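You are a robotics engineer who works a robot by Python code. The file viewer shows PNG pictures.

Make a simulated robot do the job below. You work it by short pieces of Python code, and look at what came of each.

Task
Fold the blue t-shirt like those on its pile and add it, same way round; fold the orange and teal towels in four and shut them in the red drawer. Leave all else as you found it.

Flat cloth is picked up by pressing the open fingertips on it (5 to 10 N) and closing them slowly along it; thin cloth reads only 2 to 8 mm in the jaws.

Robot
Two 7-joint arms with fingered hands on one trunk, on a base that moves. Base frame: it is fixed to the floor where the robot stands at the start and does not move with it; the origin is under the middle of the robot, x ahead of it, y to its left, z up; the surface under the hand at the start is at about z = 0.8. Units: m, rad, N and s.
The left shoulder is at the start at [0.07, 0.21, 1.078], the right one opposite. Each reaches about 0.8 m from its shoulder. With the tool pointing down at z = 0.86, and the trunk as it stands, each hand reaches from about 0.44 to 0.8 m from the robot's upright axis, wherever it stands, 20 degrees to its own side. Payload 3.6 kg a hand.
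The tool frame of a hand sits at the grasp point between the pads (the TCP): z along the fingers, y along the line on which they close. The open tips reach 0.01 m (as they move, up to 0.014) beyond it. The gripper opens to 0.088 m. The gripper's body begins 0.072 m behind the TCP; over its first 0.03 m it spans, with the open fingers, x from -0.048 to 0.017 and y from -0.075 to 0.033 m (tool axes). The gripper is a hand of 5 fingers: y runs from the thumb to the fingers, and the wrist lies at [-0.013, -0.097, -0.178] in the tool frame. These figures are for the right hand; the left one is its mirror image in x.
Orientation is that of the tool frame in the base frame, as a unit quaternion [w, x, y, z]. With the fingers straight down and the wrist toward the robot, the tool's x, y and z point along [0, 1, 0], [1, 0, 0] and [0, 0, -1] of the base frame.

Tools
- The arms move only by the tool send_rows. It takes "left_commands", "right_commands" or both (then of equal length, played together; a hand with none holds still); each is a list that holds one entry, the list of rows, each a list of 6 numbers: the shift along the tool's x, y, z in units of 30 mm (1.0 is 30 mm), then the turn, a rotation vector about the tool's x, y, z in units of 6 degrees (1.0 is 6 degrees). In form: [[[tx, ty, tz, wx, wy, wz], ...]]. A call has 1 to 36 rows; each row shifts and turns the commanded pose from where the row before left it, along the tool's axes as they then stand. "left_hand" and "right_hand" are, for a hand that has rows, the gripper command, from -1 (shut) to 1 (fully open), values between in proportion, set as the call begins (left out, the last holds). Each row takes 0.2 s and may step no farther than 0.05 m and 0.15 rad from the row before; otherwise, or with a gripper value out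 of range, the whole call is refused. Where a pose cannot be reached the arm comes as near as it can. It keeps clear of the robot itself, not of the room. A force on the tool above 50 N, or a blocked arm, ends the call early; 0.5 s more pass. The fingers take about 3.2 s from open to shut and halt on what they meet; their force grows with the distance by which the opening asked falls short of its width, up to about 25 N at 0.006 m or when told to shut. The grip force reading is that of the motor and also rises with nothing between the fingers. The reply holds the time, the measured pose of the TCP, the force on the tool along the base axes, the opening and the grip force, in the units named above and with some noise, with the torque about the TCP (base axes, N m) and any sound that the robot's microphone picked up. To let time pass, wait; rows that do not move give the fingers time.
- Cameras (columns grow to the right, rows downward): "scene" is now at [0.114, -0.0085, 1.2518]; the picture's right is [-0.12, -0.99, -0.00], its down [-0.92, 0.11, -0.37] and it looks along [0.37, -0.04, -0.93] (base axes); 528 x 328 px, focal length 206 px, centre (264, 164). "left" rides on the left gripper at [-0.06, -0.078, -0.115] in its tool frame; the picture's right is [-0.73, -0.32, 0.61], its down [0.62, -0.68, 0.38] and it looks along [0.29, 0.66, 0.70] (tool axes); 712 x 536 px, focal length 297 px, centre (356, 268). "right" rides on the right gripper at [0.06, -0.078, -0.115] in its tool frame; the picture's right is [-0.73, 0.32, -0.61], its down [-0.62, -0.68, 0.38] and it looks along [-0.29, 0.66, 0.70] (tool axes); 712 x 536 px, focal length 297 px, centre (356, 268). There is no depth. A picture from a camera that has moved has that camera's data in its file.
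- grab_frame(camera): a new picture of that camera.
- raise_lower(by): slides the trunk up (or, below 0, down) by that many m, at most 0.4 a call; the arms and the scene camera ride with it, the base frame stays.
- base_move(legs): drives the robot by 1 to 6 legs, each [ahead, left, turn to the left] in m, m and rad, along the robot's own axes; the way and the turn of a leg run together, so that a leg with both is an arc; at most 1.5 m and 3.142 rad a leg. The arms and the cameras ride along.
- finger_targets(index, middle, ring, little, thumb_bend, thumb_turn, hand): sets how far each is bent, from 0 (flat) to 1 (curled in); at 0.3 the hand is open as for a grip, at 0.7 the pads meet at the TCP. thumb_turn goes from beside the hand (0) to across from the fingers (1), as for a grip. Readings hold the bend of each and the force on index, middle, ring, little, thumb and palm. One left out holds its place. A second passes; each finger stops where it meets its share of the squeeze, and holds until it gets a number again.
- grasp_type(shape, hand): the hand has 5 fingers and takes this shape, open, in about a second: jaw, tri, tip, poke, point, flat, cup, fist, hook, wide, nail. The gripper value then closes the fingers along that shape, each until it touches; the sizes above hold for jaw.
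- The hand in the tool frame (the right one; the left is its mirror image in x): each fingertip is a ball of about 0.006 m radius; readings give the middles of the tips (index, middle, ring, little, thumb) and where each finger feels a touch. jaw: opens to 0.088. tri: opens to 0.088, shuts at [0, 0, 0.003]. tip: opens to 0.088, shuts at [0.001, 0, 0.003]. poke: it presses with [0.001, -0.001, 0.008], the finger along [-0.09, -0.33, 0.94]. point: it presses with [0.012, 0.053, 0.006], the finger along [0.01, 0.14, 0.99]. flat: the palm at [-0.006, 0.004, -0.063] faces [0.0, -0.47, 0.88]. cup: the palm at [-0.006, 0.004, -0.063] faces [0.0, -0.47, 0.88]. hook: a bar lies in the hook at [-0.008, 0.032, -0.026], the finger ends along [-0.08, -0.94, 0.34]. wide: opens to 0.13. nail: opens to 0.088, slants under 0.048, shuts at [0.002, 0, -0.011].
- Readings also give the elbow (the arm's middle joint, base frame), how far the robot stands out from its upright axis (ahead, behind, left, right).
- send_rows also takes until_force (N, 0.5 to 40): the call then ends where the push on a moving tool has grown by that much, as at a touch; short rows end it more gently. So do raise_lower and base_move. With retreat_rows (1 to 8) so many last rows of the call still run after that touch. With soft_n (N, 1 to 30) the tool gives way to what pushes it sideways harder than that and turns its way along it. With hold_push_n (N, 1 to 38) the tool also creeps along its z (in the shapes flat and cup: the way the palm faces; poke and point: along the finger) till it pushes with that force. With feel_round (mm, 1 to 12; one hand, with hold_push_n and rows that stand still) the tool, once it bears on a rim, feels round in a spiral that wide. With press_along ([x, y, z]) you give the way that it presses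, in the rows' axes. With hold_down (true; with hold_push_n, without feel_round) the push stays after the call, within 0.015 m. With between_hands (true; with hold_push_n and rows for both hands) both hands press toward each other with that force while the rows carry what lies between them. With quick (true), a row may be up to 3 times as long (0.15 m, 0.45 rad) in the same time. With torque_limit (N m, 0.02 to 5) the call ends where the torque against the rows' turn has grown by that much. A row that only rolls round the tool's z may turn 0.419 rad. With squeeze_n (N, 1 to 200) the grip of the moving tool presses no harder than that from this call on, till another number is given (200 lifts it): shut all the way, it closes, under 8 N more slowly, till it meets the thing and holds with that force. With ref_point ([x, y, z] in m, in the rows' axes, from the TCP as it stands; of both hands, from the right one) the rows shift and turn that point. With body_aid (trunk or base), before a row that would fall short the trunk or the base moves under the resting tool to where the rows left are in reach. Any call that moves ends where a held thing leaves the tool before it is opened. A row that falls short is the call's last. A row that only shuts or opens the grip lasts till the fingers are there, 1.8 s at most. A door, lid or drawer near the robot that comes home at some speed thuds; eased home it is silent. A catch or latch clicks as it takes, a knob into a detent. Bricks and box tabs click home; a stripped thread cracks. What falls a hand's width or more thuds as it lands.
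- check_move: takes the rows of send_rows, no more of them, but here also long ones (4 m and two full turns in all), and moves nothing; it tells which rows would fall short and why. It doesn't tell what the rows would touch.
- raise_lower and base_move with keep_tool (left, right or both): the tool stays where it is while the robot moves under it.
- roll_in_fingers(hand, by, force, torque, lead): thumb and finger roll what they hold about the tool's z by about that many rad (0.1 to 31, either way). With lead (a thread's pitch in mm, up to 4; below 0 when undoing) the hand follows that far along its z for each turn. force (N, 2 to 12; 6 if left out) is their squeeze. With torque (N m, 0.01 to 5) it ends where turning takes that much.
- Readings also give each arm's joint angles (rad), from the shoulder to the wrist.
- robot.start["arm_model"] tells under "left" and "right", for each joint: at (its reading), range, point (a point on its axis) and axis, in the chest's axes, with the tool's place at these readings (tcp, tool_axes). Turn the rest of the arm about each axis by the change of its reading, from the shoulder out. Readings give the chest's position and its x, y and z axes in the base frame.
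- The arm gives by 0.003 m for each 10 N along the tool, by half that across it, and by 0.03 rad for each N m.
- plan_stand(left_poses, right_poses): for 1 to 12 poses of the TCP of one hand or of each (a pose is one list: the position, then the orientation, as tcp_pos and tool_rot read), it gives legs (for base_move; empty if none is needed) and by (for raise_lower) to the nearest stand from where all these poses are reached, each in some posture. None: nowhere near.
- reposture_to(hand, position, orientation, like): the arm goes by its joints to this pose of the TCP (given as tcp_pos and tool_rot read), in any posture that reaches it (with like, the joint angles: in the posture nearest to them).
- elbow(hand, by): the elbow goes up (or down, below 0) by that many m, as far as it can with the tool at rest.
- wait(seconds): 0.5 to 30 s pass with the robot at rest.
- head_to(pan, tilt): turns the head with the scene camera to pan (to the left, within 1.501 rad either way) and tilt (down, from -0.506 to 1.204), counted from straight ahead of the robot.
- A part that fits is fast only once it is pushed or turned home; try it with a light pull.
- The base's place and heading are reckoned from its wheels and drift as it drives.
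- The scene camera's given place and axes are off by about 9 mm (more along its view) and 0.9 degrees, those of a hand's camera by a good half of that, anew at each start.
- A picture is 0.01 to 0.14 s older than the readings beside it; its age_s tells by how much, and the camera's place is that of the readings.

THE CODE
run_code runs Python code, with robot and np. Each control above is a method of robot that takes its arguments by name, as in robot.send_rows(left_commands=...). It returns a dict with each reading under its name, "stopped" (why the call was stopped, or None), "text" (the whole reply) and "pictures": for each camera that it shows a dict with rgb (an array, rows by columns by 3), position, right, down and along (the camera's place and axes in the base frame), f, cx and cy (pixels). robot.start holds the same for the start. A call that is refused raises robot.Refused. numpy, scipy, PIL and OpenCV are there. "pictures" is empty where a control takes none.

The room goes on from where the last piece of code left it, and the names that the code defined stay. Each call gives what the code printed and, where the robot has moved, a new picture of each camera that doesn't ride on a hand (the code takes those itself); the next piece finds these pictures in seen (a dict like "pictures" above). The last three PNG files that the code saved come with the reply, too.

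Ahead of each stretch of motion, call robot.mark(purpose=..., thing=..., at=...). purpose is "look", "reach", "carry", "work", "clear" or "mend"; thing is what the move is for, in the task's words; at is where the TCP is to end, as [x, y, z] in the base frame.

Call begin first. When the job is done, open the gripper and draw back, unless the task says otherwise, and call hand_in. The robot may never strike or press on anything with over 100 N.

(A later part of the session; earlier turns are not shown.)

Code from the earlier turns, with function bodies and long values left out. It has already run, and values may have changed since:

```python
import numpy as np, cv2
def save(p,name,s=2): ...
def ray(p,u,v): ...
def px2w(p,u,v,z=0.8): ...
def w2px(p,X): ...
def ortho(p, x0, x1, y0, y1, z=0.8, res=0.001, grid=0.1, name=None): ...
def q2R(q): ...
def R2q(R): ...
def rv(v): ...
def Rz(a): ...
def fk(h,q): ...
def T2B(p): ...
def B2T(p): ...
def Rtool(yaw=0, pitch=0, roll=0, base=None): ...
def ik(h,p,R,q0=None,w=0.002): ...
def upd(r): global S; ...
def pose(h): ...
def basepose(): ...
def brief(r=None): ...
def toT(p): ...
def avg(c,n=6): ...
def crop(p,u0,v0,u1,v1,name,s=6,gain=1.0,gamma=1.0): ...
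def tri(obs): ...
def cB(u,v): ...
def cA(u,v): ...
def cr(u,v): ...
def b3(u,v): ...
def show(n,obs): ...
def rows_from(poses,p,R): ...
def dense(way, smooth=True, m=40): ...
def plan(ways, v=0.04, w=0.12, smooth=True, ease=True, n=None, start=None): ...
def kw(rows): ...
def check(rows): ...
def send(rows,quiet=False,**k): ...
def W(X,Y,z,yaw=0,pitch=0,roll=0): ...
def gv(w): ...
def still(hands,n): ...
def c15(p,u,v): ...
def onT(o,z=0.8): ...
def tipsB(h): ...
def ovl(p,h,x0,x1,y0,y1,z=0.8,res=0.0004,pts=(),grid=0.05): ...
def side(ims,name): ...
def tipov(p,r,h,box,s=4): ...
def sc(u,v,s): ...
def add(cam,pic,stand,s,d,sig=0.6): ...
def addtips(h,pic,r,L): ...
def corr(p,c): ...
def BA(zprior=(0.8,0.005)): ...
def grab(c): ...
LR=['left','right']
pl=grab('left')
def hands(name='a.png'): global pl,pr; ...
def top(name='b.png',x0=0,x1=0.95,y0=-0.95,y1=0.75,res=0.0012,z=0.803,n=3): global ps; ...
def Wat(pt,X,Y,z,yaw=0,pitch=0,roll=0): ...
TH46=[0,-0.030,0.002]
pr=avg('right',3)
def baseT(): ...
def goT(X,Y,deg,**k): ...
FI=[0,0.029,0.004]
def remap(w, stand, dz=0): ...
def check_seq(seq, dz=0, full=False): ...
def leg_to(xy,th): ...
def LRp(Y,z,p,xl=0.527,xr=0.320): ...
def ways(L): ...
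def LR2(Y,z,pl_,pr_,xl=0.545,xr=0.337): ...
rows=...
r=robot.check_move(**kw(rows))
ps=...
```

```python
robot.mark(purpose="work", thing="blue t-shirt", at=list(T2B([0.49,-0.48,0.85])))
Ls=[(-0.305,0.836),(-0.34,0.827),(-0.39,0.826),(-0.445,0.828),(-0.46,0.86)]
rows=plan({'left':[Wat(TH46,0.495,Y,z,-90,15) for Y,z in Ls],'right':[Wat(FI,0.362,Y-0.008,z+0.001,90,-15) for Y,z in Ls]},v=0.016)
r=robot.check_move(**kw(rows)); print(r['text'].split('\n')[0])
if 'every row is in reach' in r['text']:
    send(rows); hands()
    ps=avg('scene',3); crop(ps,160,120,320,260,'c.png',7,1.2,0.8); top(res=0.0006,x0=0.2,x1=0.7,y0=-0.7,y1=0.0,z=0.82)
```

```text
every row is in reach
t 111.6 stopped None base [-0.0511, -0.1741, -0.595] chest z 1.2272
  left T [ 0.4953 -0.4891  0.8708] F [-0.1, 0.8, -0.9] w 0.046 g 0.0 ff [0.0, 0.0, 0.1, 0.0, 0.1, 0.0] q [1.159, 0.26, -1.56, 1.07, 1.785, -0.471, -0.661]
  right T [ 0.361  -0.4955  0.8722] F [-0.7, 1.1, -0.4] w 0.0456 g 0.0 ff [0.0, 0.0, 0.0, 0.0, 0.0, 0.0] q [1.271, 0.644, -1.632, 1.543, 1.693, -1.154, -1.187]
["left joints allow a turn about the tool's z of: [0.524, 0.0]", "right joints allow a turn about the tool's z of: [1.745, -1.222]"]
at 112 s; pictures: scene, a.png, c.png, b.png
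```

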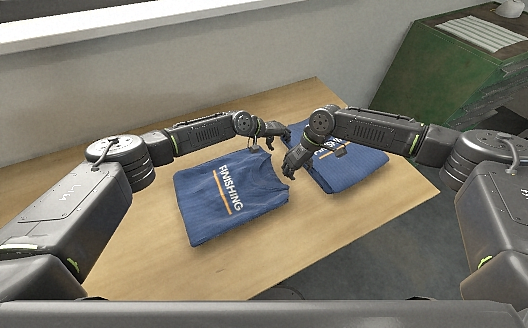

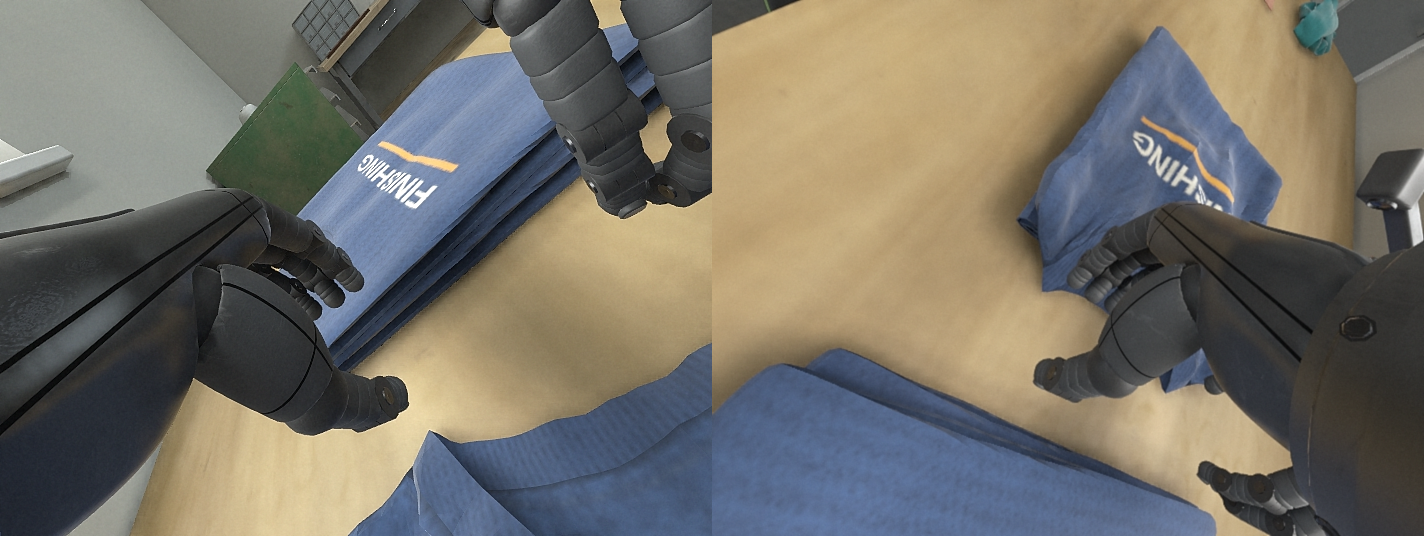

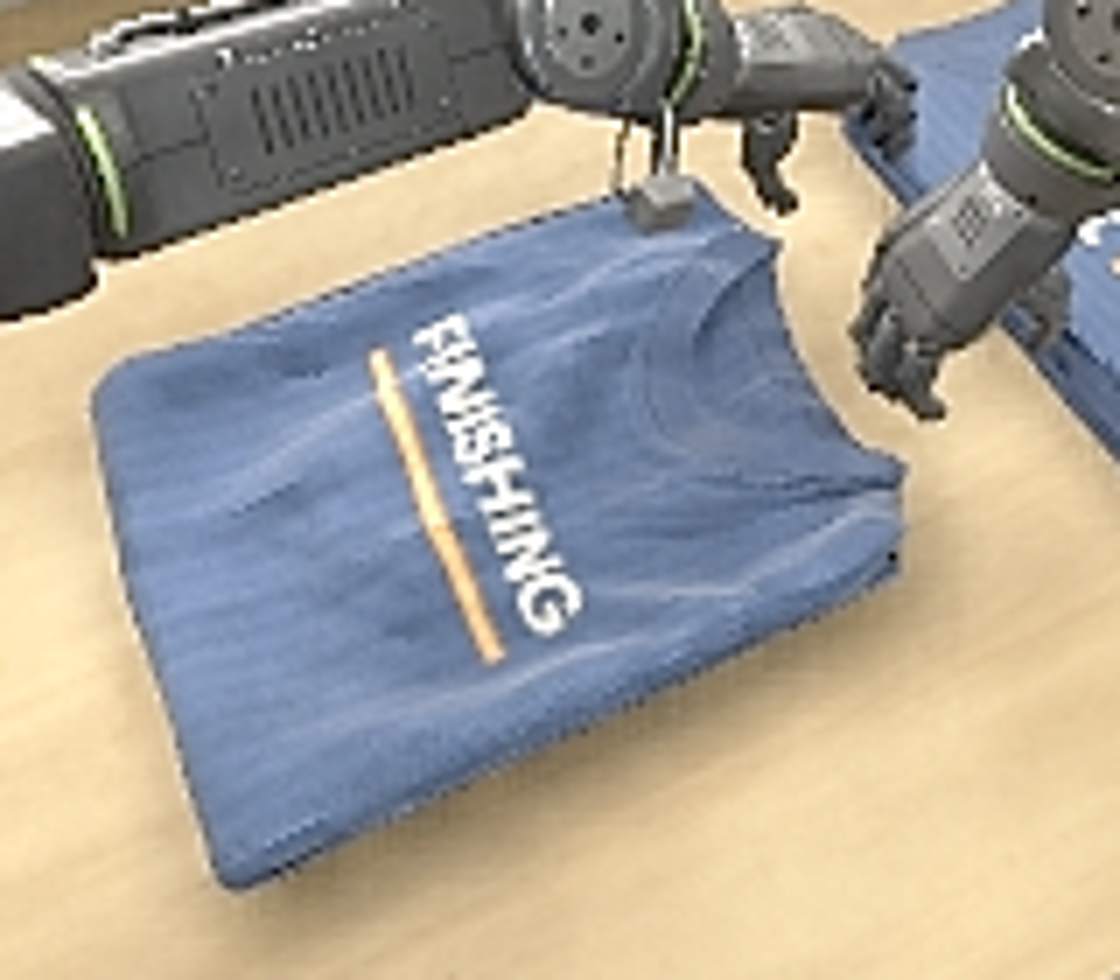

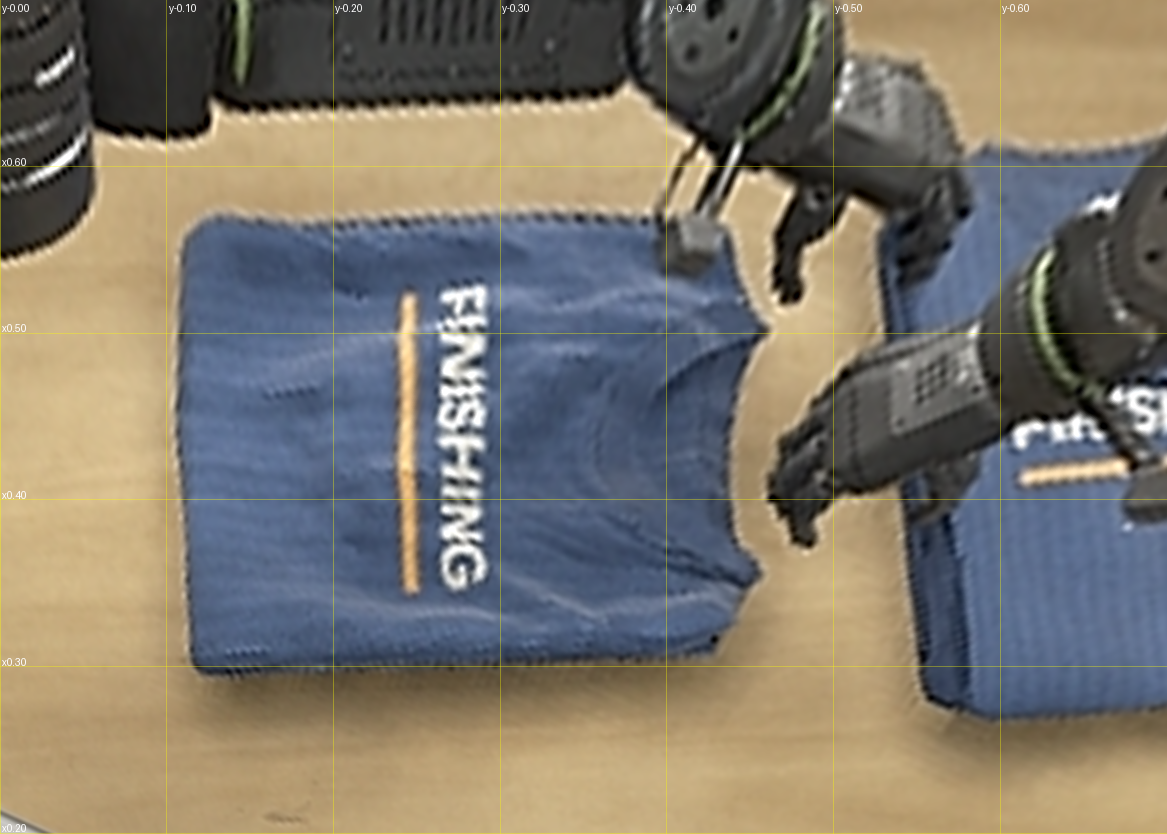

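```python
def hold(cx,cy,z,ang,pitch=0,half=0.0985,yl=-7,yr=10):
    # two hands side by side; ang = heading of the collar direction (deg, table frame)
    a=np.radians(ang); n=np.array([-np.sin(a),np.cos(a)])
    return {'left':W(cx+half*n[0],cy+half*n[1],z,ang+yl,pitch),'right':W(cx-half*n[0],cy-half*n[1],z,ang+yr,pitch)}
for s0 in [tuple(baseT()),(-0.05,-0.15,-40)]:
    print(s0)
    check_seq([(s0,{'left':W(0.53,-0.40,0.92,-95),'right':W(0.33,-0.42,0.92,0)}),(s0,hold(0.4365,-0.372,0.88,-90)),(s0,hold(0.4365,-0.372,0.81,-90)),(s0,hold(0.4365,-0.36,0.95,-85)),(s0,hold(0.4365,-0.36,1.08,-60)),(s0,hold(0.45,-0.40,1.13,-30)),(s0,hold(0.45,-0.42,1.13,s0[2]))])
s2=(-0.1,-0.72,5)
check_seq([(s2,hold(0.37,-0.68,1.13,6)),(s2,hold(0.30,-0.69,1.11,6)),(s2,hold(0.42,-0.68,1.03,6)),(s2,hold(0.53,-0.67,0.87,6))]);
```

```text
(np.float64(-0.022), np.float64(-0.18), np.float64(-24.58))
['every row is in reach']
(-0.05, -0.15, -40)
['every row is in reach']
['every row is in reach']
at 112 s; pictures: scene
```

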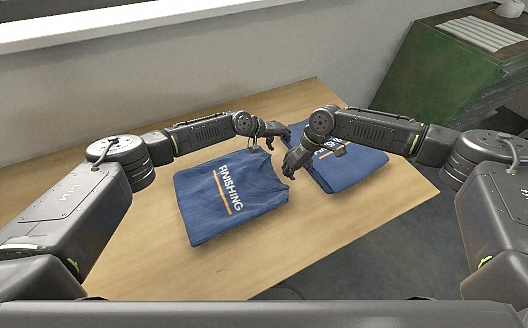

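```python
robot.mark(purpose="reach", thing="blue t-shirt", at=list(T2B([0.535,-0.372,0.82])))
rows=plan(ways([{'left':W(0.525,-0.43,0.90,-94,6),'right':W(0.335,-0.44,0.905,5,-5)},hold(0.4365,-0.372,0.868,-90,1)]),v=0.035,w=0.14)
r=robot.check_move(**kw(rows)); print(len(rows['left']),r['text'].split('\n')[0])
if 'every row is in reach' in r['text']:
    send(rows,left_hand=gv(0.064),right_hand=gv(0.064)); hands()
    side([ovl(pl,'left',0.25,0.65,-0.52,-0.2,z=0.82,res=0.0005),ovl(pr,'right',0.25,0.65,-0.52,-0.2,z=0.82,res=0.0005)],'b.png')
    ps=avg('scene',3); save(ps,'c.png',3)
```

```text
23 every row is in reach
t 117.5 stopped None base [-0.0511, -0.1741, -0.595] chest z 1.2282
  left T [ 0.5343 -0.3721  0.8676] F [0.3, 1.1, -0.7] w 0.0647 g 0.0 ff [0.1, 0.0, 0.1, 0.0, 0.1, 0.0] q [1.246, 0.471, -1.627, 1.168, 1.857, -0.728, -0.801]
  right T [ 0.3386 -0.3717  0.8678] F [-0.4, 0.2, 0.8] w 0.0628 g 0.2 ff [0.1, 0.1, 0.1, 0.1, 0.0, 0.1] q [1.726, -0.134, -2.342, 1.787, 1.374, -1.41, 2.922]
["left joints allow a turn about the tool's z of: [0.698, -0.175]", "right joints allow a turn about the tool's z of: [0.349, -2.269]"]
at 118 s; pictures: scene, a.png, b.png, c.png
```

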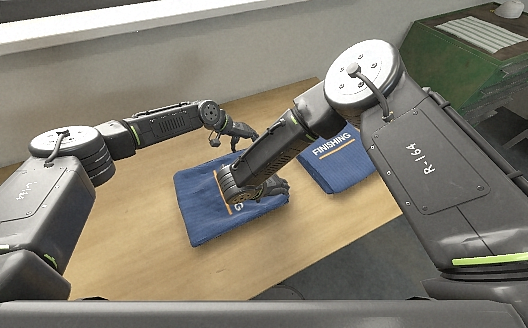

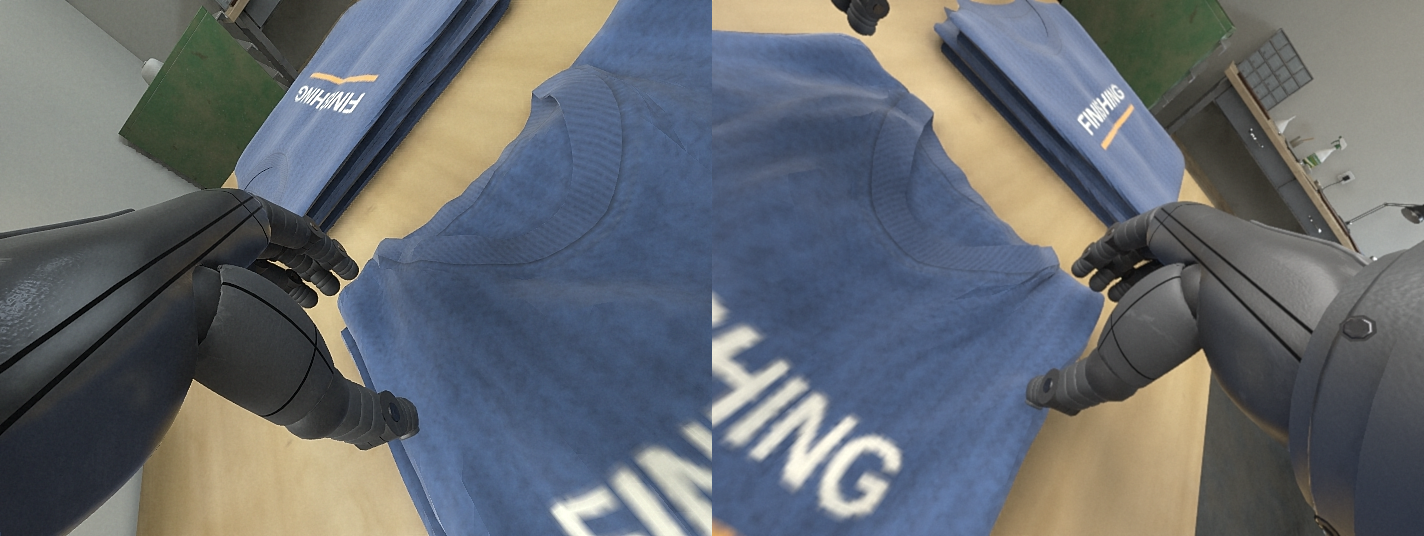

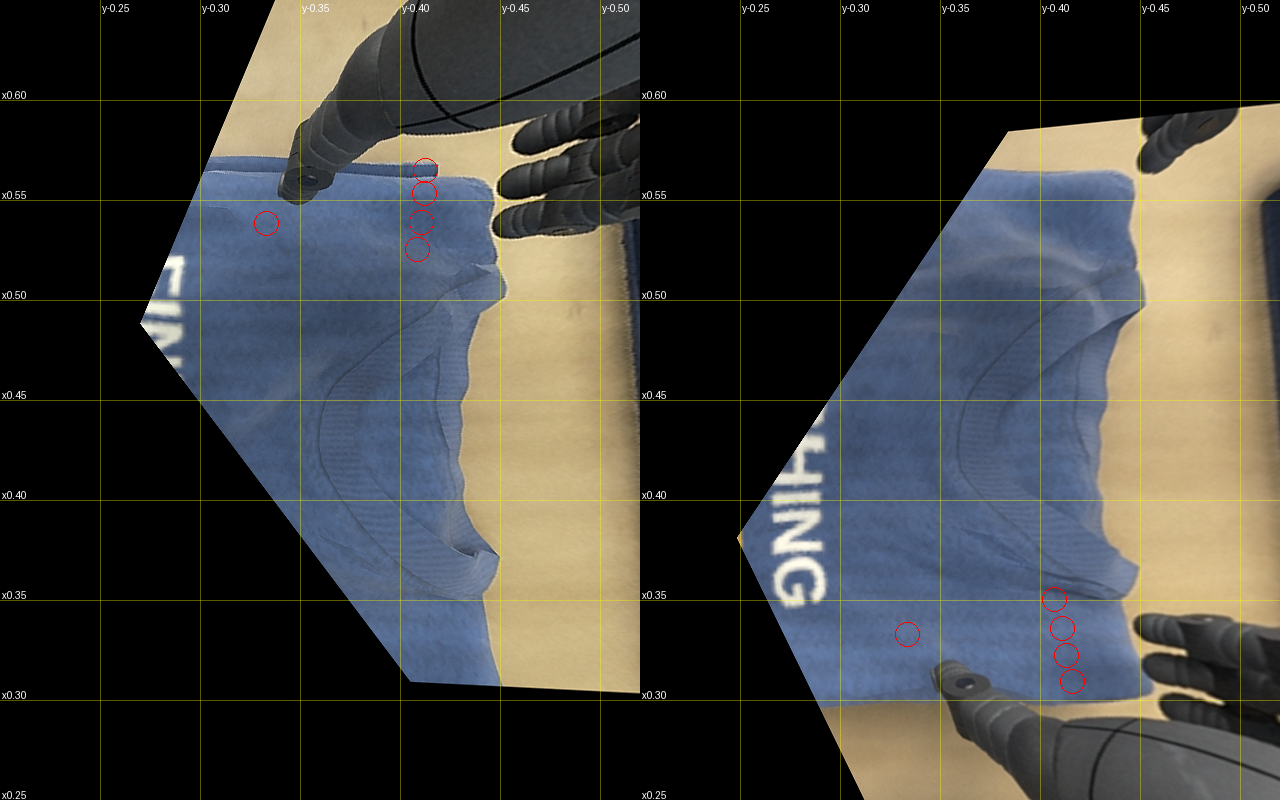

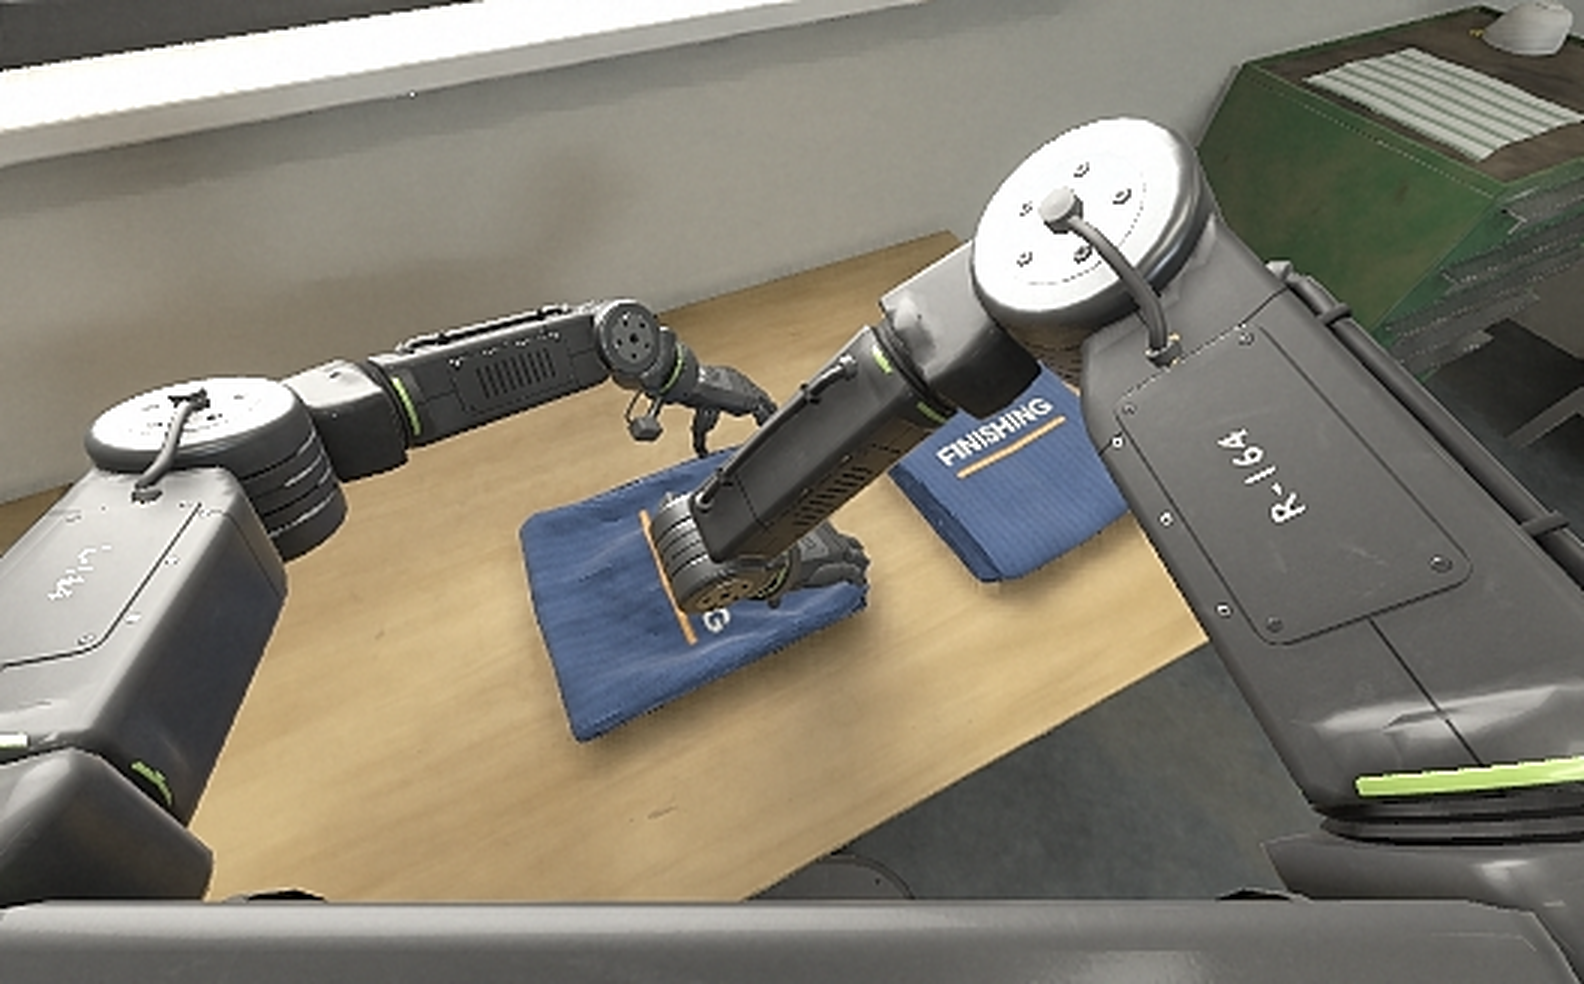

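```python
send(plan(ways([hold(0.4365,-0.368,0.828,-90,1)]),v=0.016),quiet=True)
send(still(LR,10),hold_push_n=9); hands('a.png')
```

```text
t 121.6 stopped None base [-0.0511, -0.1741, -0.595] chest z 1.2285
  left T [ 0.5343 -0.3688  0.8176] F [-2.0, 1.9, 10.2] w 0.0659 g 0.1 ff [0.1, 0.1, 0.1, 0.0, 0.0, 0.0] q [1.136, 0.401, -1.581, 1.005, 1.878, -0.717, -0.941]
  right T [ 0.3373 -0.3683  0.8192] F [-0.6, 0.4, 3.2] w 0.0632 g 0.1 ff [0.0, 0.0, 0.1, 0.0, 0.0, 0.1] q [1.578, -0.159, -2.388, 1.669, 1.286, -1.4, 2.927]
["left joints allow a turn about the tool's z of: [0.524, -0.175]", "right joints allow a turn about the tool's z of: [0.175, -6.283]"]
at 122 s; pictures: scene, a.png
```

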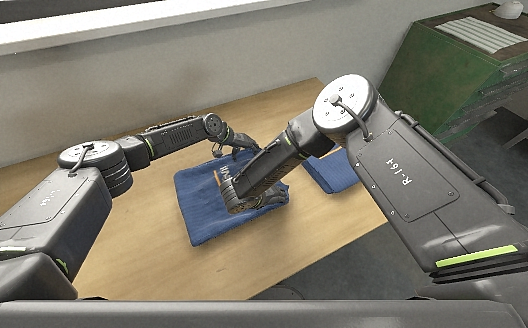

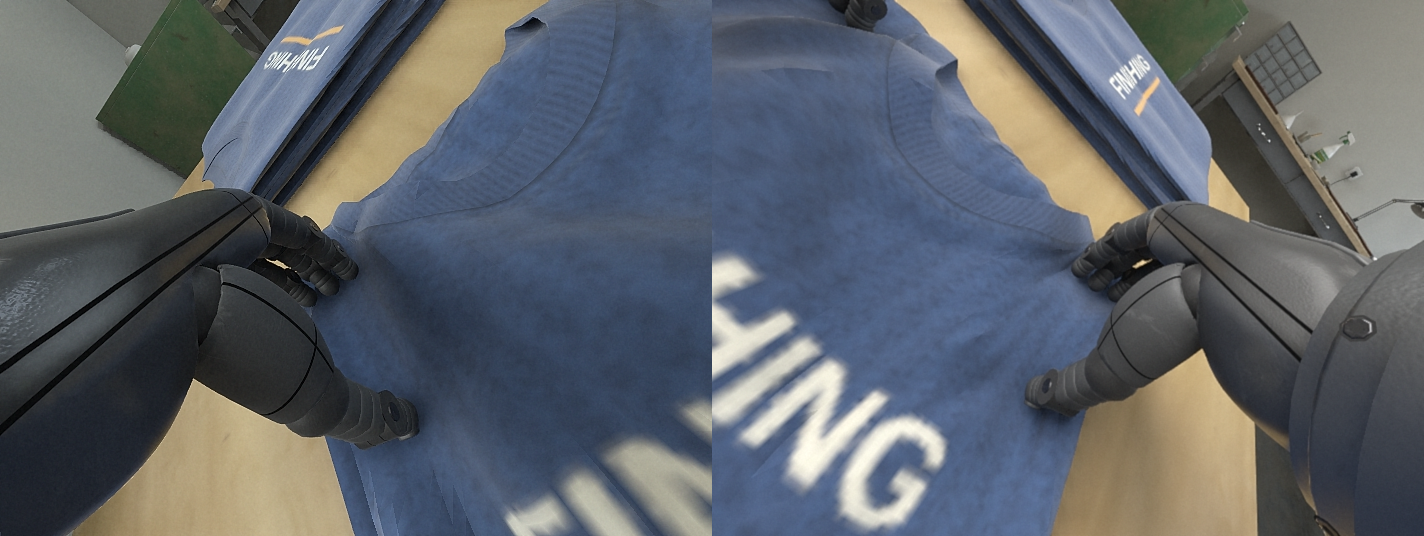

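```python
robot.mark(purpose="carry", thing="blue t-shirt", at=list(T2B([0.535,-0.36,0.87])))
send(still(LR,10),hold_push_n=9,left_hand=-1,right_hand=-1); hands('a.png')
rows=plan(ways([hold(0.4365,-0.366,0.87,-89,0)]),v=0.012)
r=robot.check_move(**kw(rows)); print(len(rows['left']),r['text'].split('\n')[0])
send(rows); hands('b.png'); ps=avg('scene',3); crop(ps,160,120,320,260,'c.png',7,1.2,0.8)
```

```text
t 127.2 stopped None base [-0.0511, -0.1741, -0.595] chest z 1.2285
  left T [ 0.5343 -0.3691  0.819 ] F [-1.2, -1.5, 8.6] w 0.0 g 25.3 ff [0.0, 0.0, 0.0, 0.0, 0.0, 0.0] q [1.138, 0.401, -1.58, 1.009, 1.874, -0.719, -0.939]
  right T [ 0.3378 -0.3684  0.8184] F [1.5, -0.1, 9.4] w 0.0 g 25.1 ff [0.0, 0.0, 0.1, 0.1, 0.1, 0.0] q [1.574, -0.157, -2.386, 1.665, 1.281, -1.4, 2.923]
["left joints allow a turn about the tool's z of: [0.524, -0.175]", "right joints allow a turn about the tool's z of: [0.175, -6.283]"]
6 every row is in reach
t 129.9 stopped None base [-0.0511, -0.1741, -0.595] chest z 1.2276
  left T [ 0.5357 -0.3636  0.8648] F [-0.1, 0.4, -1.2] w 0.0 g 25.0 ff [0.0, 0.1, 0.0, 0.0, 0.1, 0.1] q [1.237, 0.48, -1.607, 1.173, 1.813, -0.761, -0.768]
  right T [ 0.3381 -0.3679  0.8672] F [-0.1, 1.2, -0.9] w 0.0 g 24.9 ff [0.0, 0.1, 0.0, 0.0, 0.1, 0.0] q [1.716, -0.117, -2.325, 1.805, 1.342, -1.414, 2.918]
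["left joints allow a turn about the tool's z of: [0.698, -0.175]", "right joints allow a turn about the tool's z of: [0.349, -6.283]"]
at 130 s; pictures: scene, a.png, b.png, c.png
```

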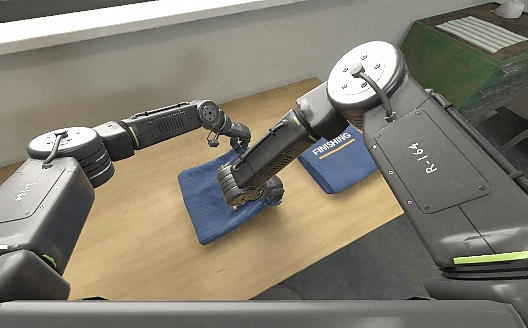

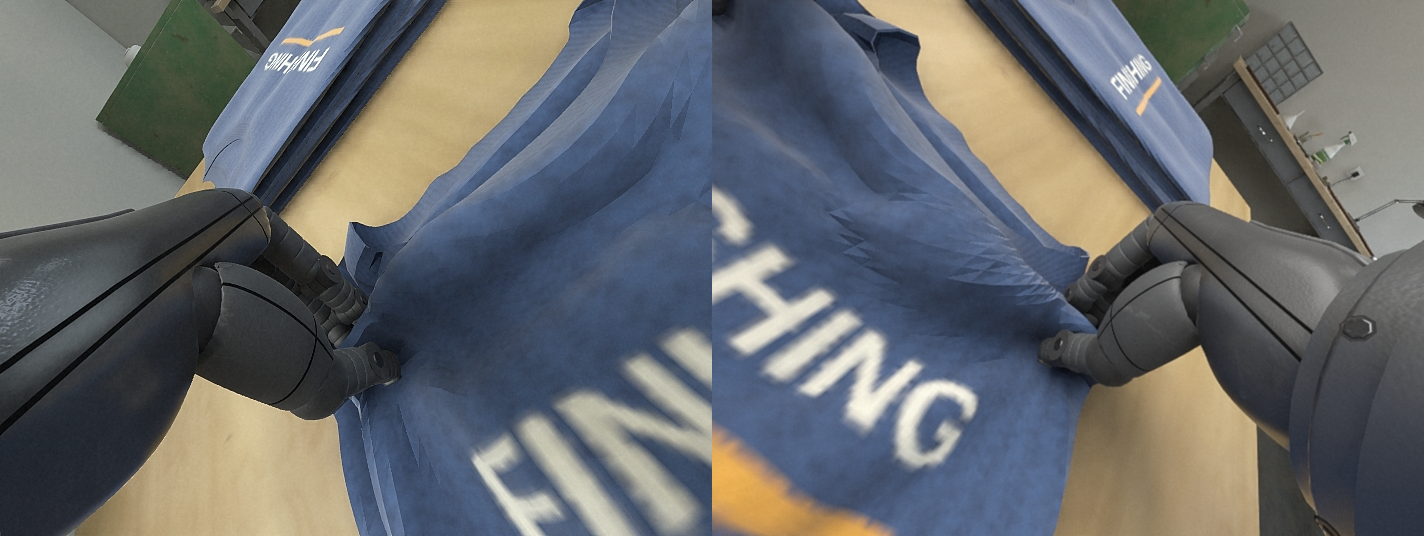

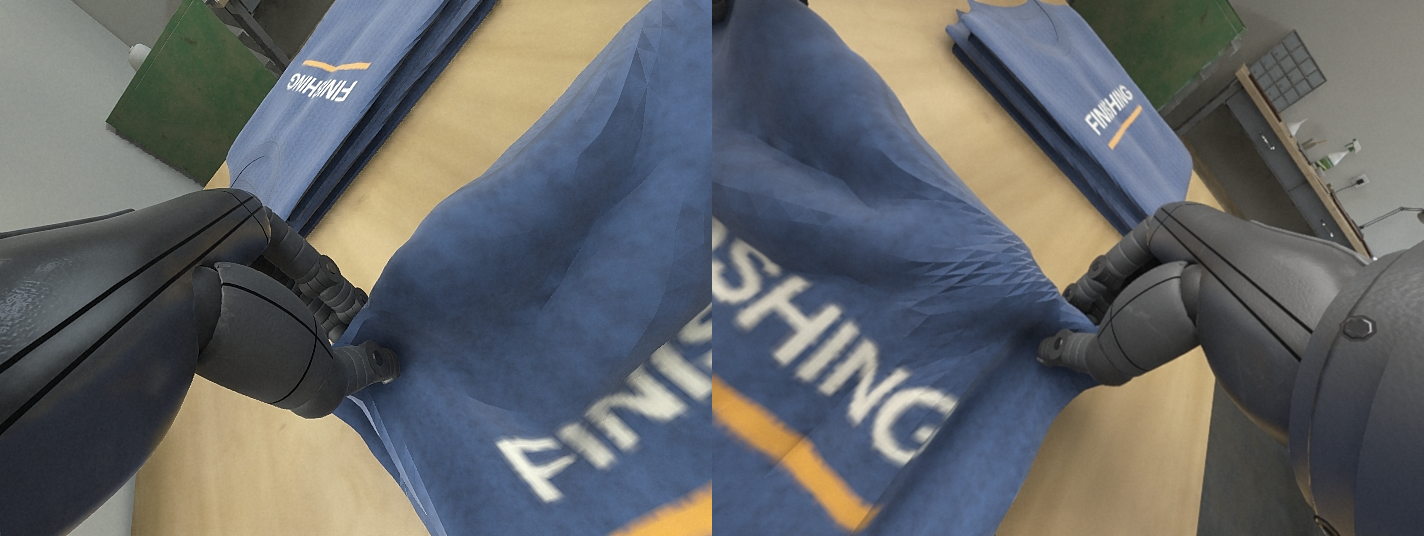

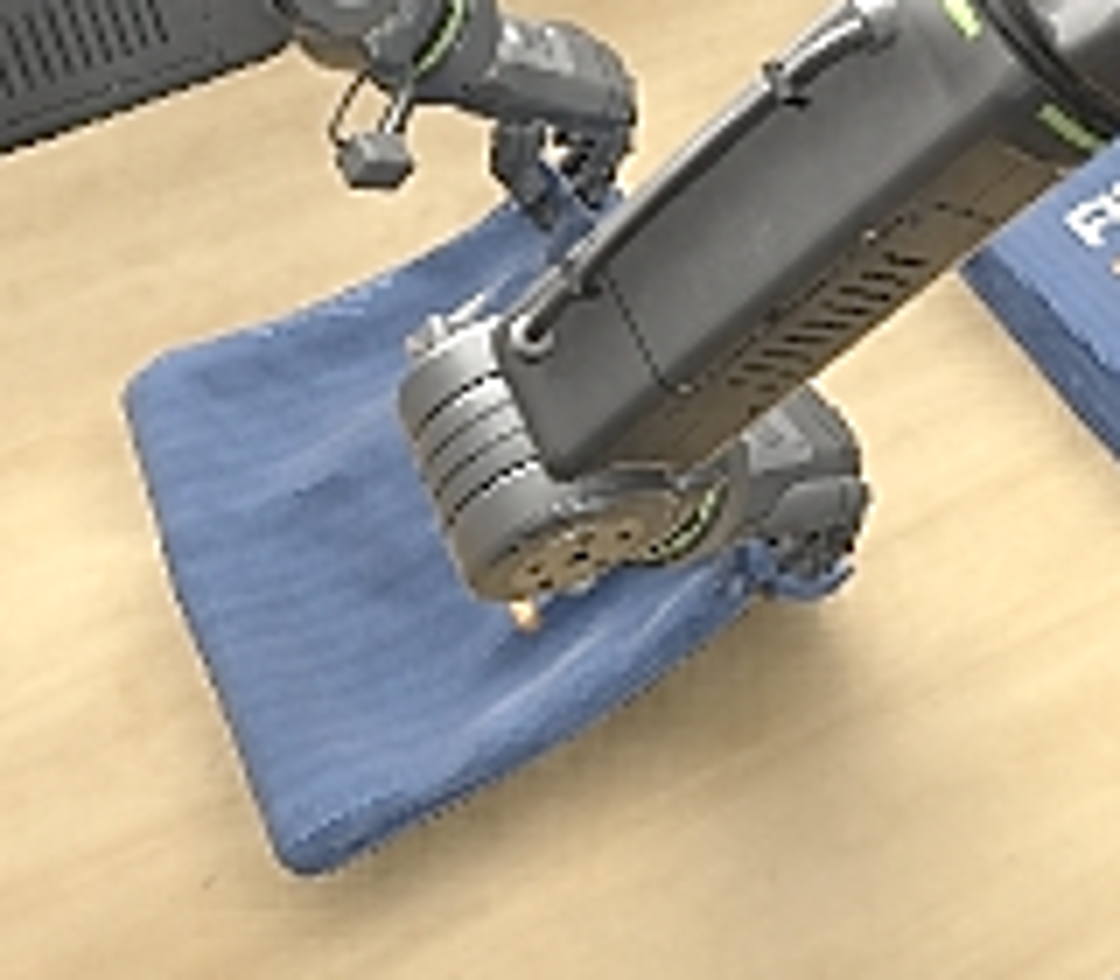

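```python
hd=float(baseT()[2])
robot.mark(purpose="carry", thing="blue t-shirt", at=list(T2B([0.45,-0.30,1.13])))
rows=plan(ways([hold(0.4365,-0.35,0.96,-84),hold(0.4365,-0.35,1.07,-66),hold(0.44,-0.37,1.125,-45),hold(0.44,-0.39,1.135,hd)]),v=0.025,w=0.09)
r=robot.check_move(**kw(rows)); print(len(rows['left']),r['text'].split('\n')[0])
if 'every row is in reach' in r['text']:
    send(rows); hands('a.png'); ps=avg('scene',3); save(ps,'c.png',3)
```

```text
18 every row is in reach
t 134.9 stopped None base [-0.0511, -0.1741, -0.595] chest z 1.2276
  left T [ 0.4803 -0.3011  1.1352] F [0.7, -0.9, -0.3] w 0.0 g 24.9 ff [0.0, 0.1, 0.0, 0.1, 0.0, 0.1] q [2.014, 0.73, -1.799, 2.04, 1.278, -1.255, 1.264]
  right T [ 0.3989 -0.4795  1.1347] F [-0.5, 1.5, 0.2] w 0.0 g 25.3 ff [0.1, 0.1, 0.0, 0.1, 0.1, 0.1] q [2.304, 0.623, -2.152, 2.033, 1.403, -0.965, 1.29]
["left joints allow a turn about the tool's z of: [1.92, -1.571]", "right joints allow a turn about the tool's z of: [1.571, -1.92]"]
at 136 s; pictures: scene, a.png, c.png
```

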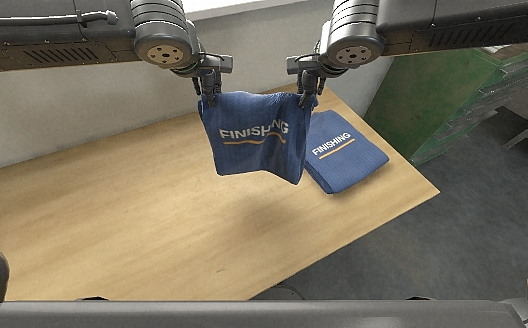

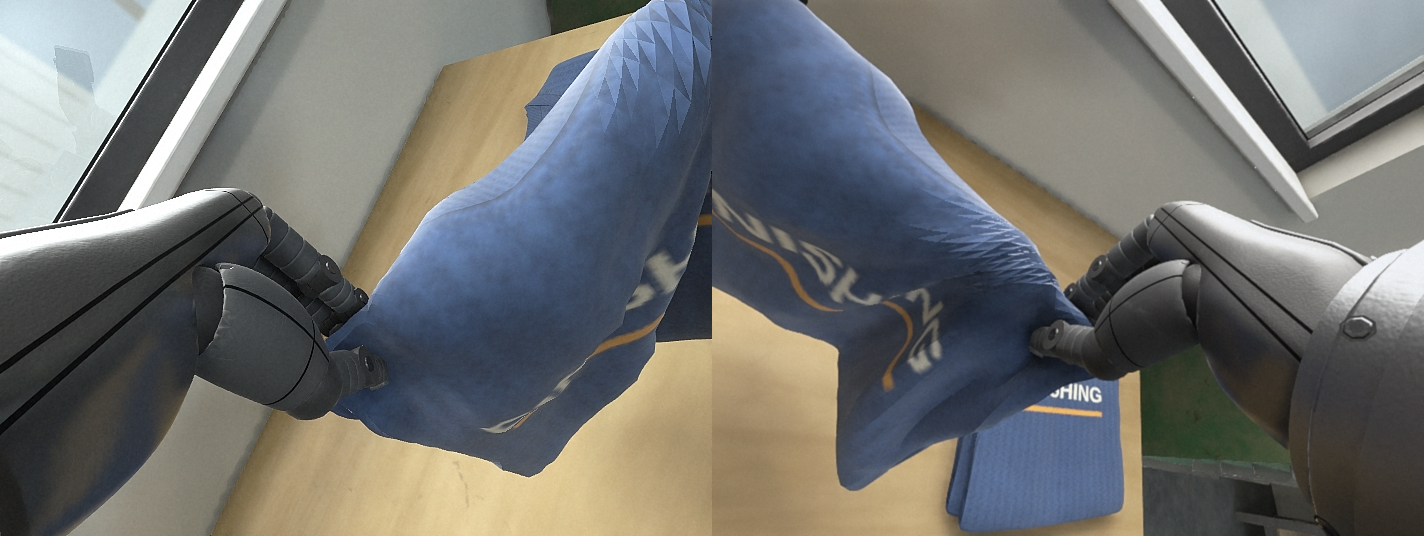

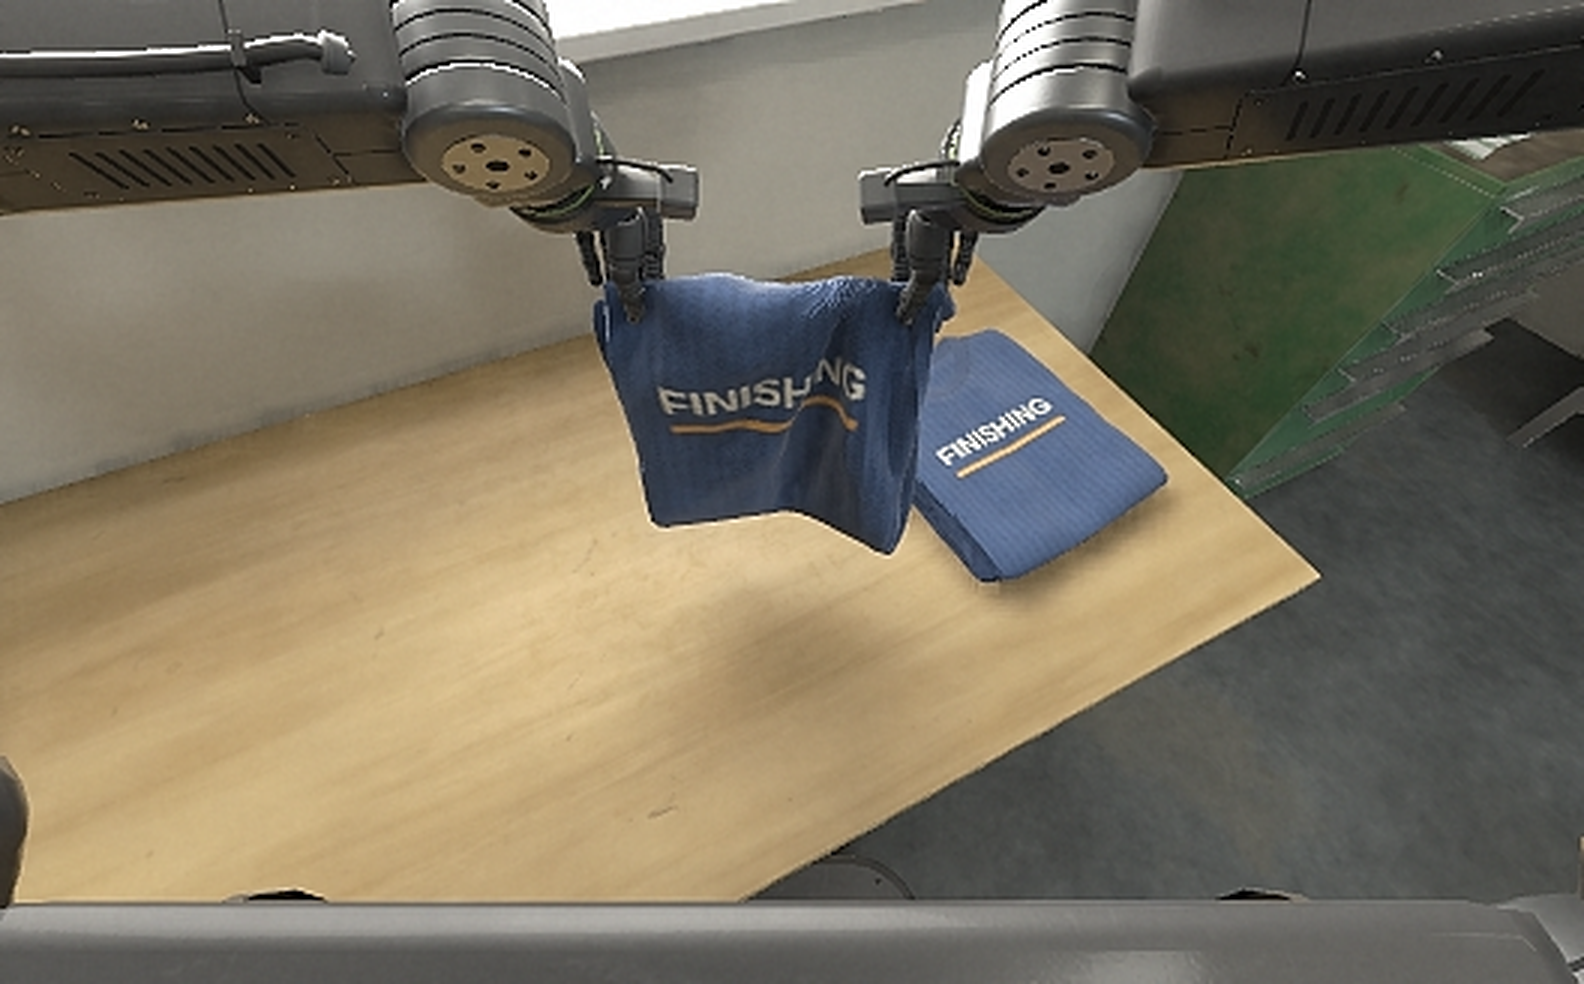

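```python
def S3(u,v): return (ps,*sc(u,v,3))
show('botL',[S3(660,526),(pl,530,476)]); show('botR',[S3(890,553),(pr,140,490)]); show('botM',[S3(790,512),(pr,125,345)])
show('pile line R',[S3(1064,418),(pr,390,413)]); show('pile nearR',[S3(1168,480),(pr,411,512)]); show('pile nearL top',[S3(1005,578),(pr,252,529)])
for n,(u,v) in dict(tabNR=(1320,576),).items(): print(n,onT(S3(u,v),0.8))
robot.mark(purpose="carry", thing="blue t-shirt", at=list(T2B([0.36,-0.57,1.135])))
print(baseT())
```

```text
botL [ 0.429 -0.252  0.921] [0.0037, 0.0037]
botR [ 0.305 -0.441  0.928] [0.0017, 0.0017]
botM [ 0.408 -0.383  0.892] [0.0009, 0.0009]
pile line R [ 0.43  -0.782  0.831] [0.0006, 0.0006]
pile nearR [ 0.298 -0.833  0.833] [0.0024, 0.0024]
pile nearL top [ 0.271 -0.58   0.829] [0.0031, 0.0031]
tabNR [ 0.1345 -0.9205  0.8   ]
[-2.200e-02 -1.800e-01 -2.458e+01]
at 136 s; pictures: none, as the robot has not moved
```

```python
print('cabinet foot',onT(S3(1238,497),0.0),onT(S3(1405,410),0.0))
goT(-0.14,-0.742,6); print(baseT()); brief(); hands('a.png'); ps=avg('scene',3); save(ps,'c.png',3); top(res=0.0006,x0=0.1,x1=0.7,y0=-1.0,y1=-0.4,z=0.83);
```

```text
cabinet foot [ 0.4665 -1.7939  0.    ] [ 0.4949 -2.5335  0.    ]
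[-0.146 -0.748  6.073]
t 142.6 stopped None base [-0.2672, -0.714, -0.06] chest z 1.2276
  left T [ 0.353  -0.5909  1.1353] F [0.2, -1.8, -1.2] w 0.0 g 25.3 ff [0.0, 0.0, 0.0, 0.0, 0.1, 0.0] q [2.014, 0.733, -1.798, 2.04, 1.279, -1.253, 1.262]
  right T [ 0.3742 -0.7858  1.1346] F [-1.0, 1.5, -0.4] w 0.0 g 24.9 ff [0.1, 0.0, 0.0, 0.1, 0.0, 0.1] q [2.304, 0.623, -2.152, 2.033, 1.403, -0.965, 1.29]
at 144 s; pictures: scene, a.png, c.png, b.png
```

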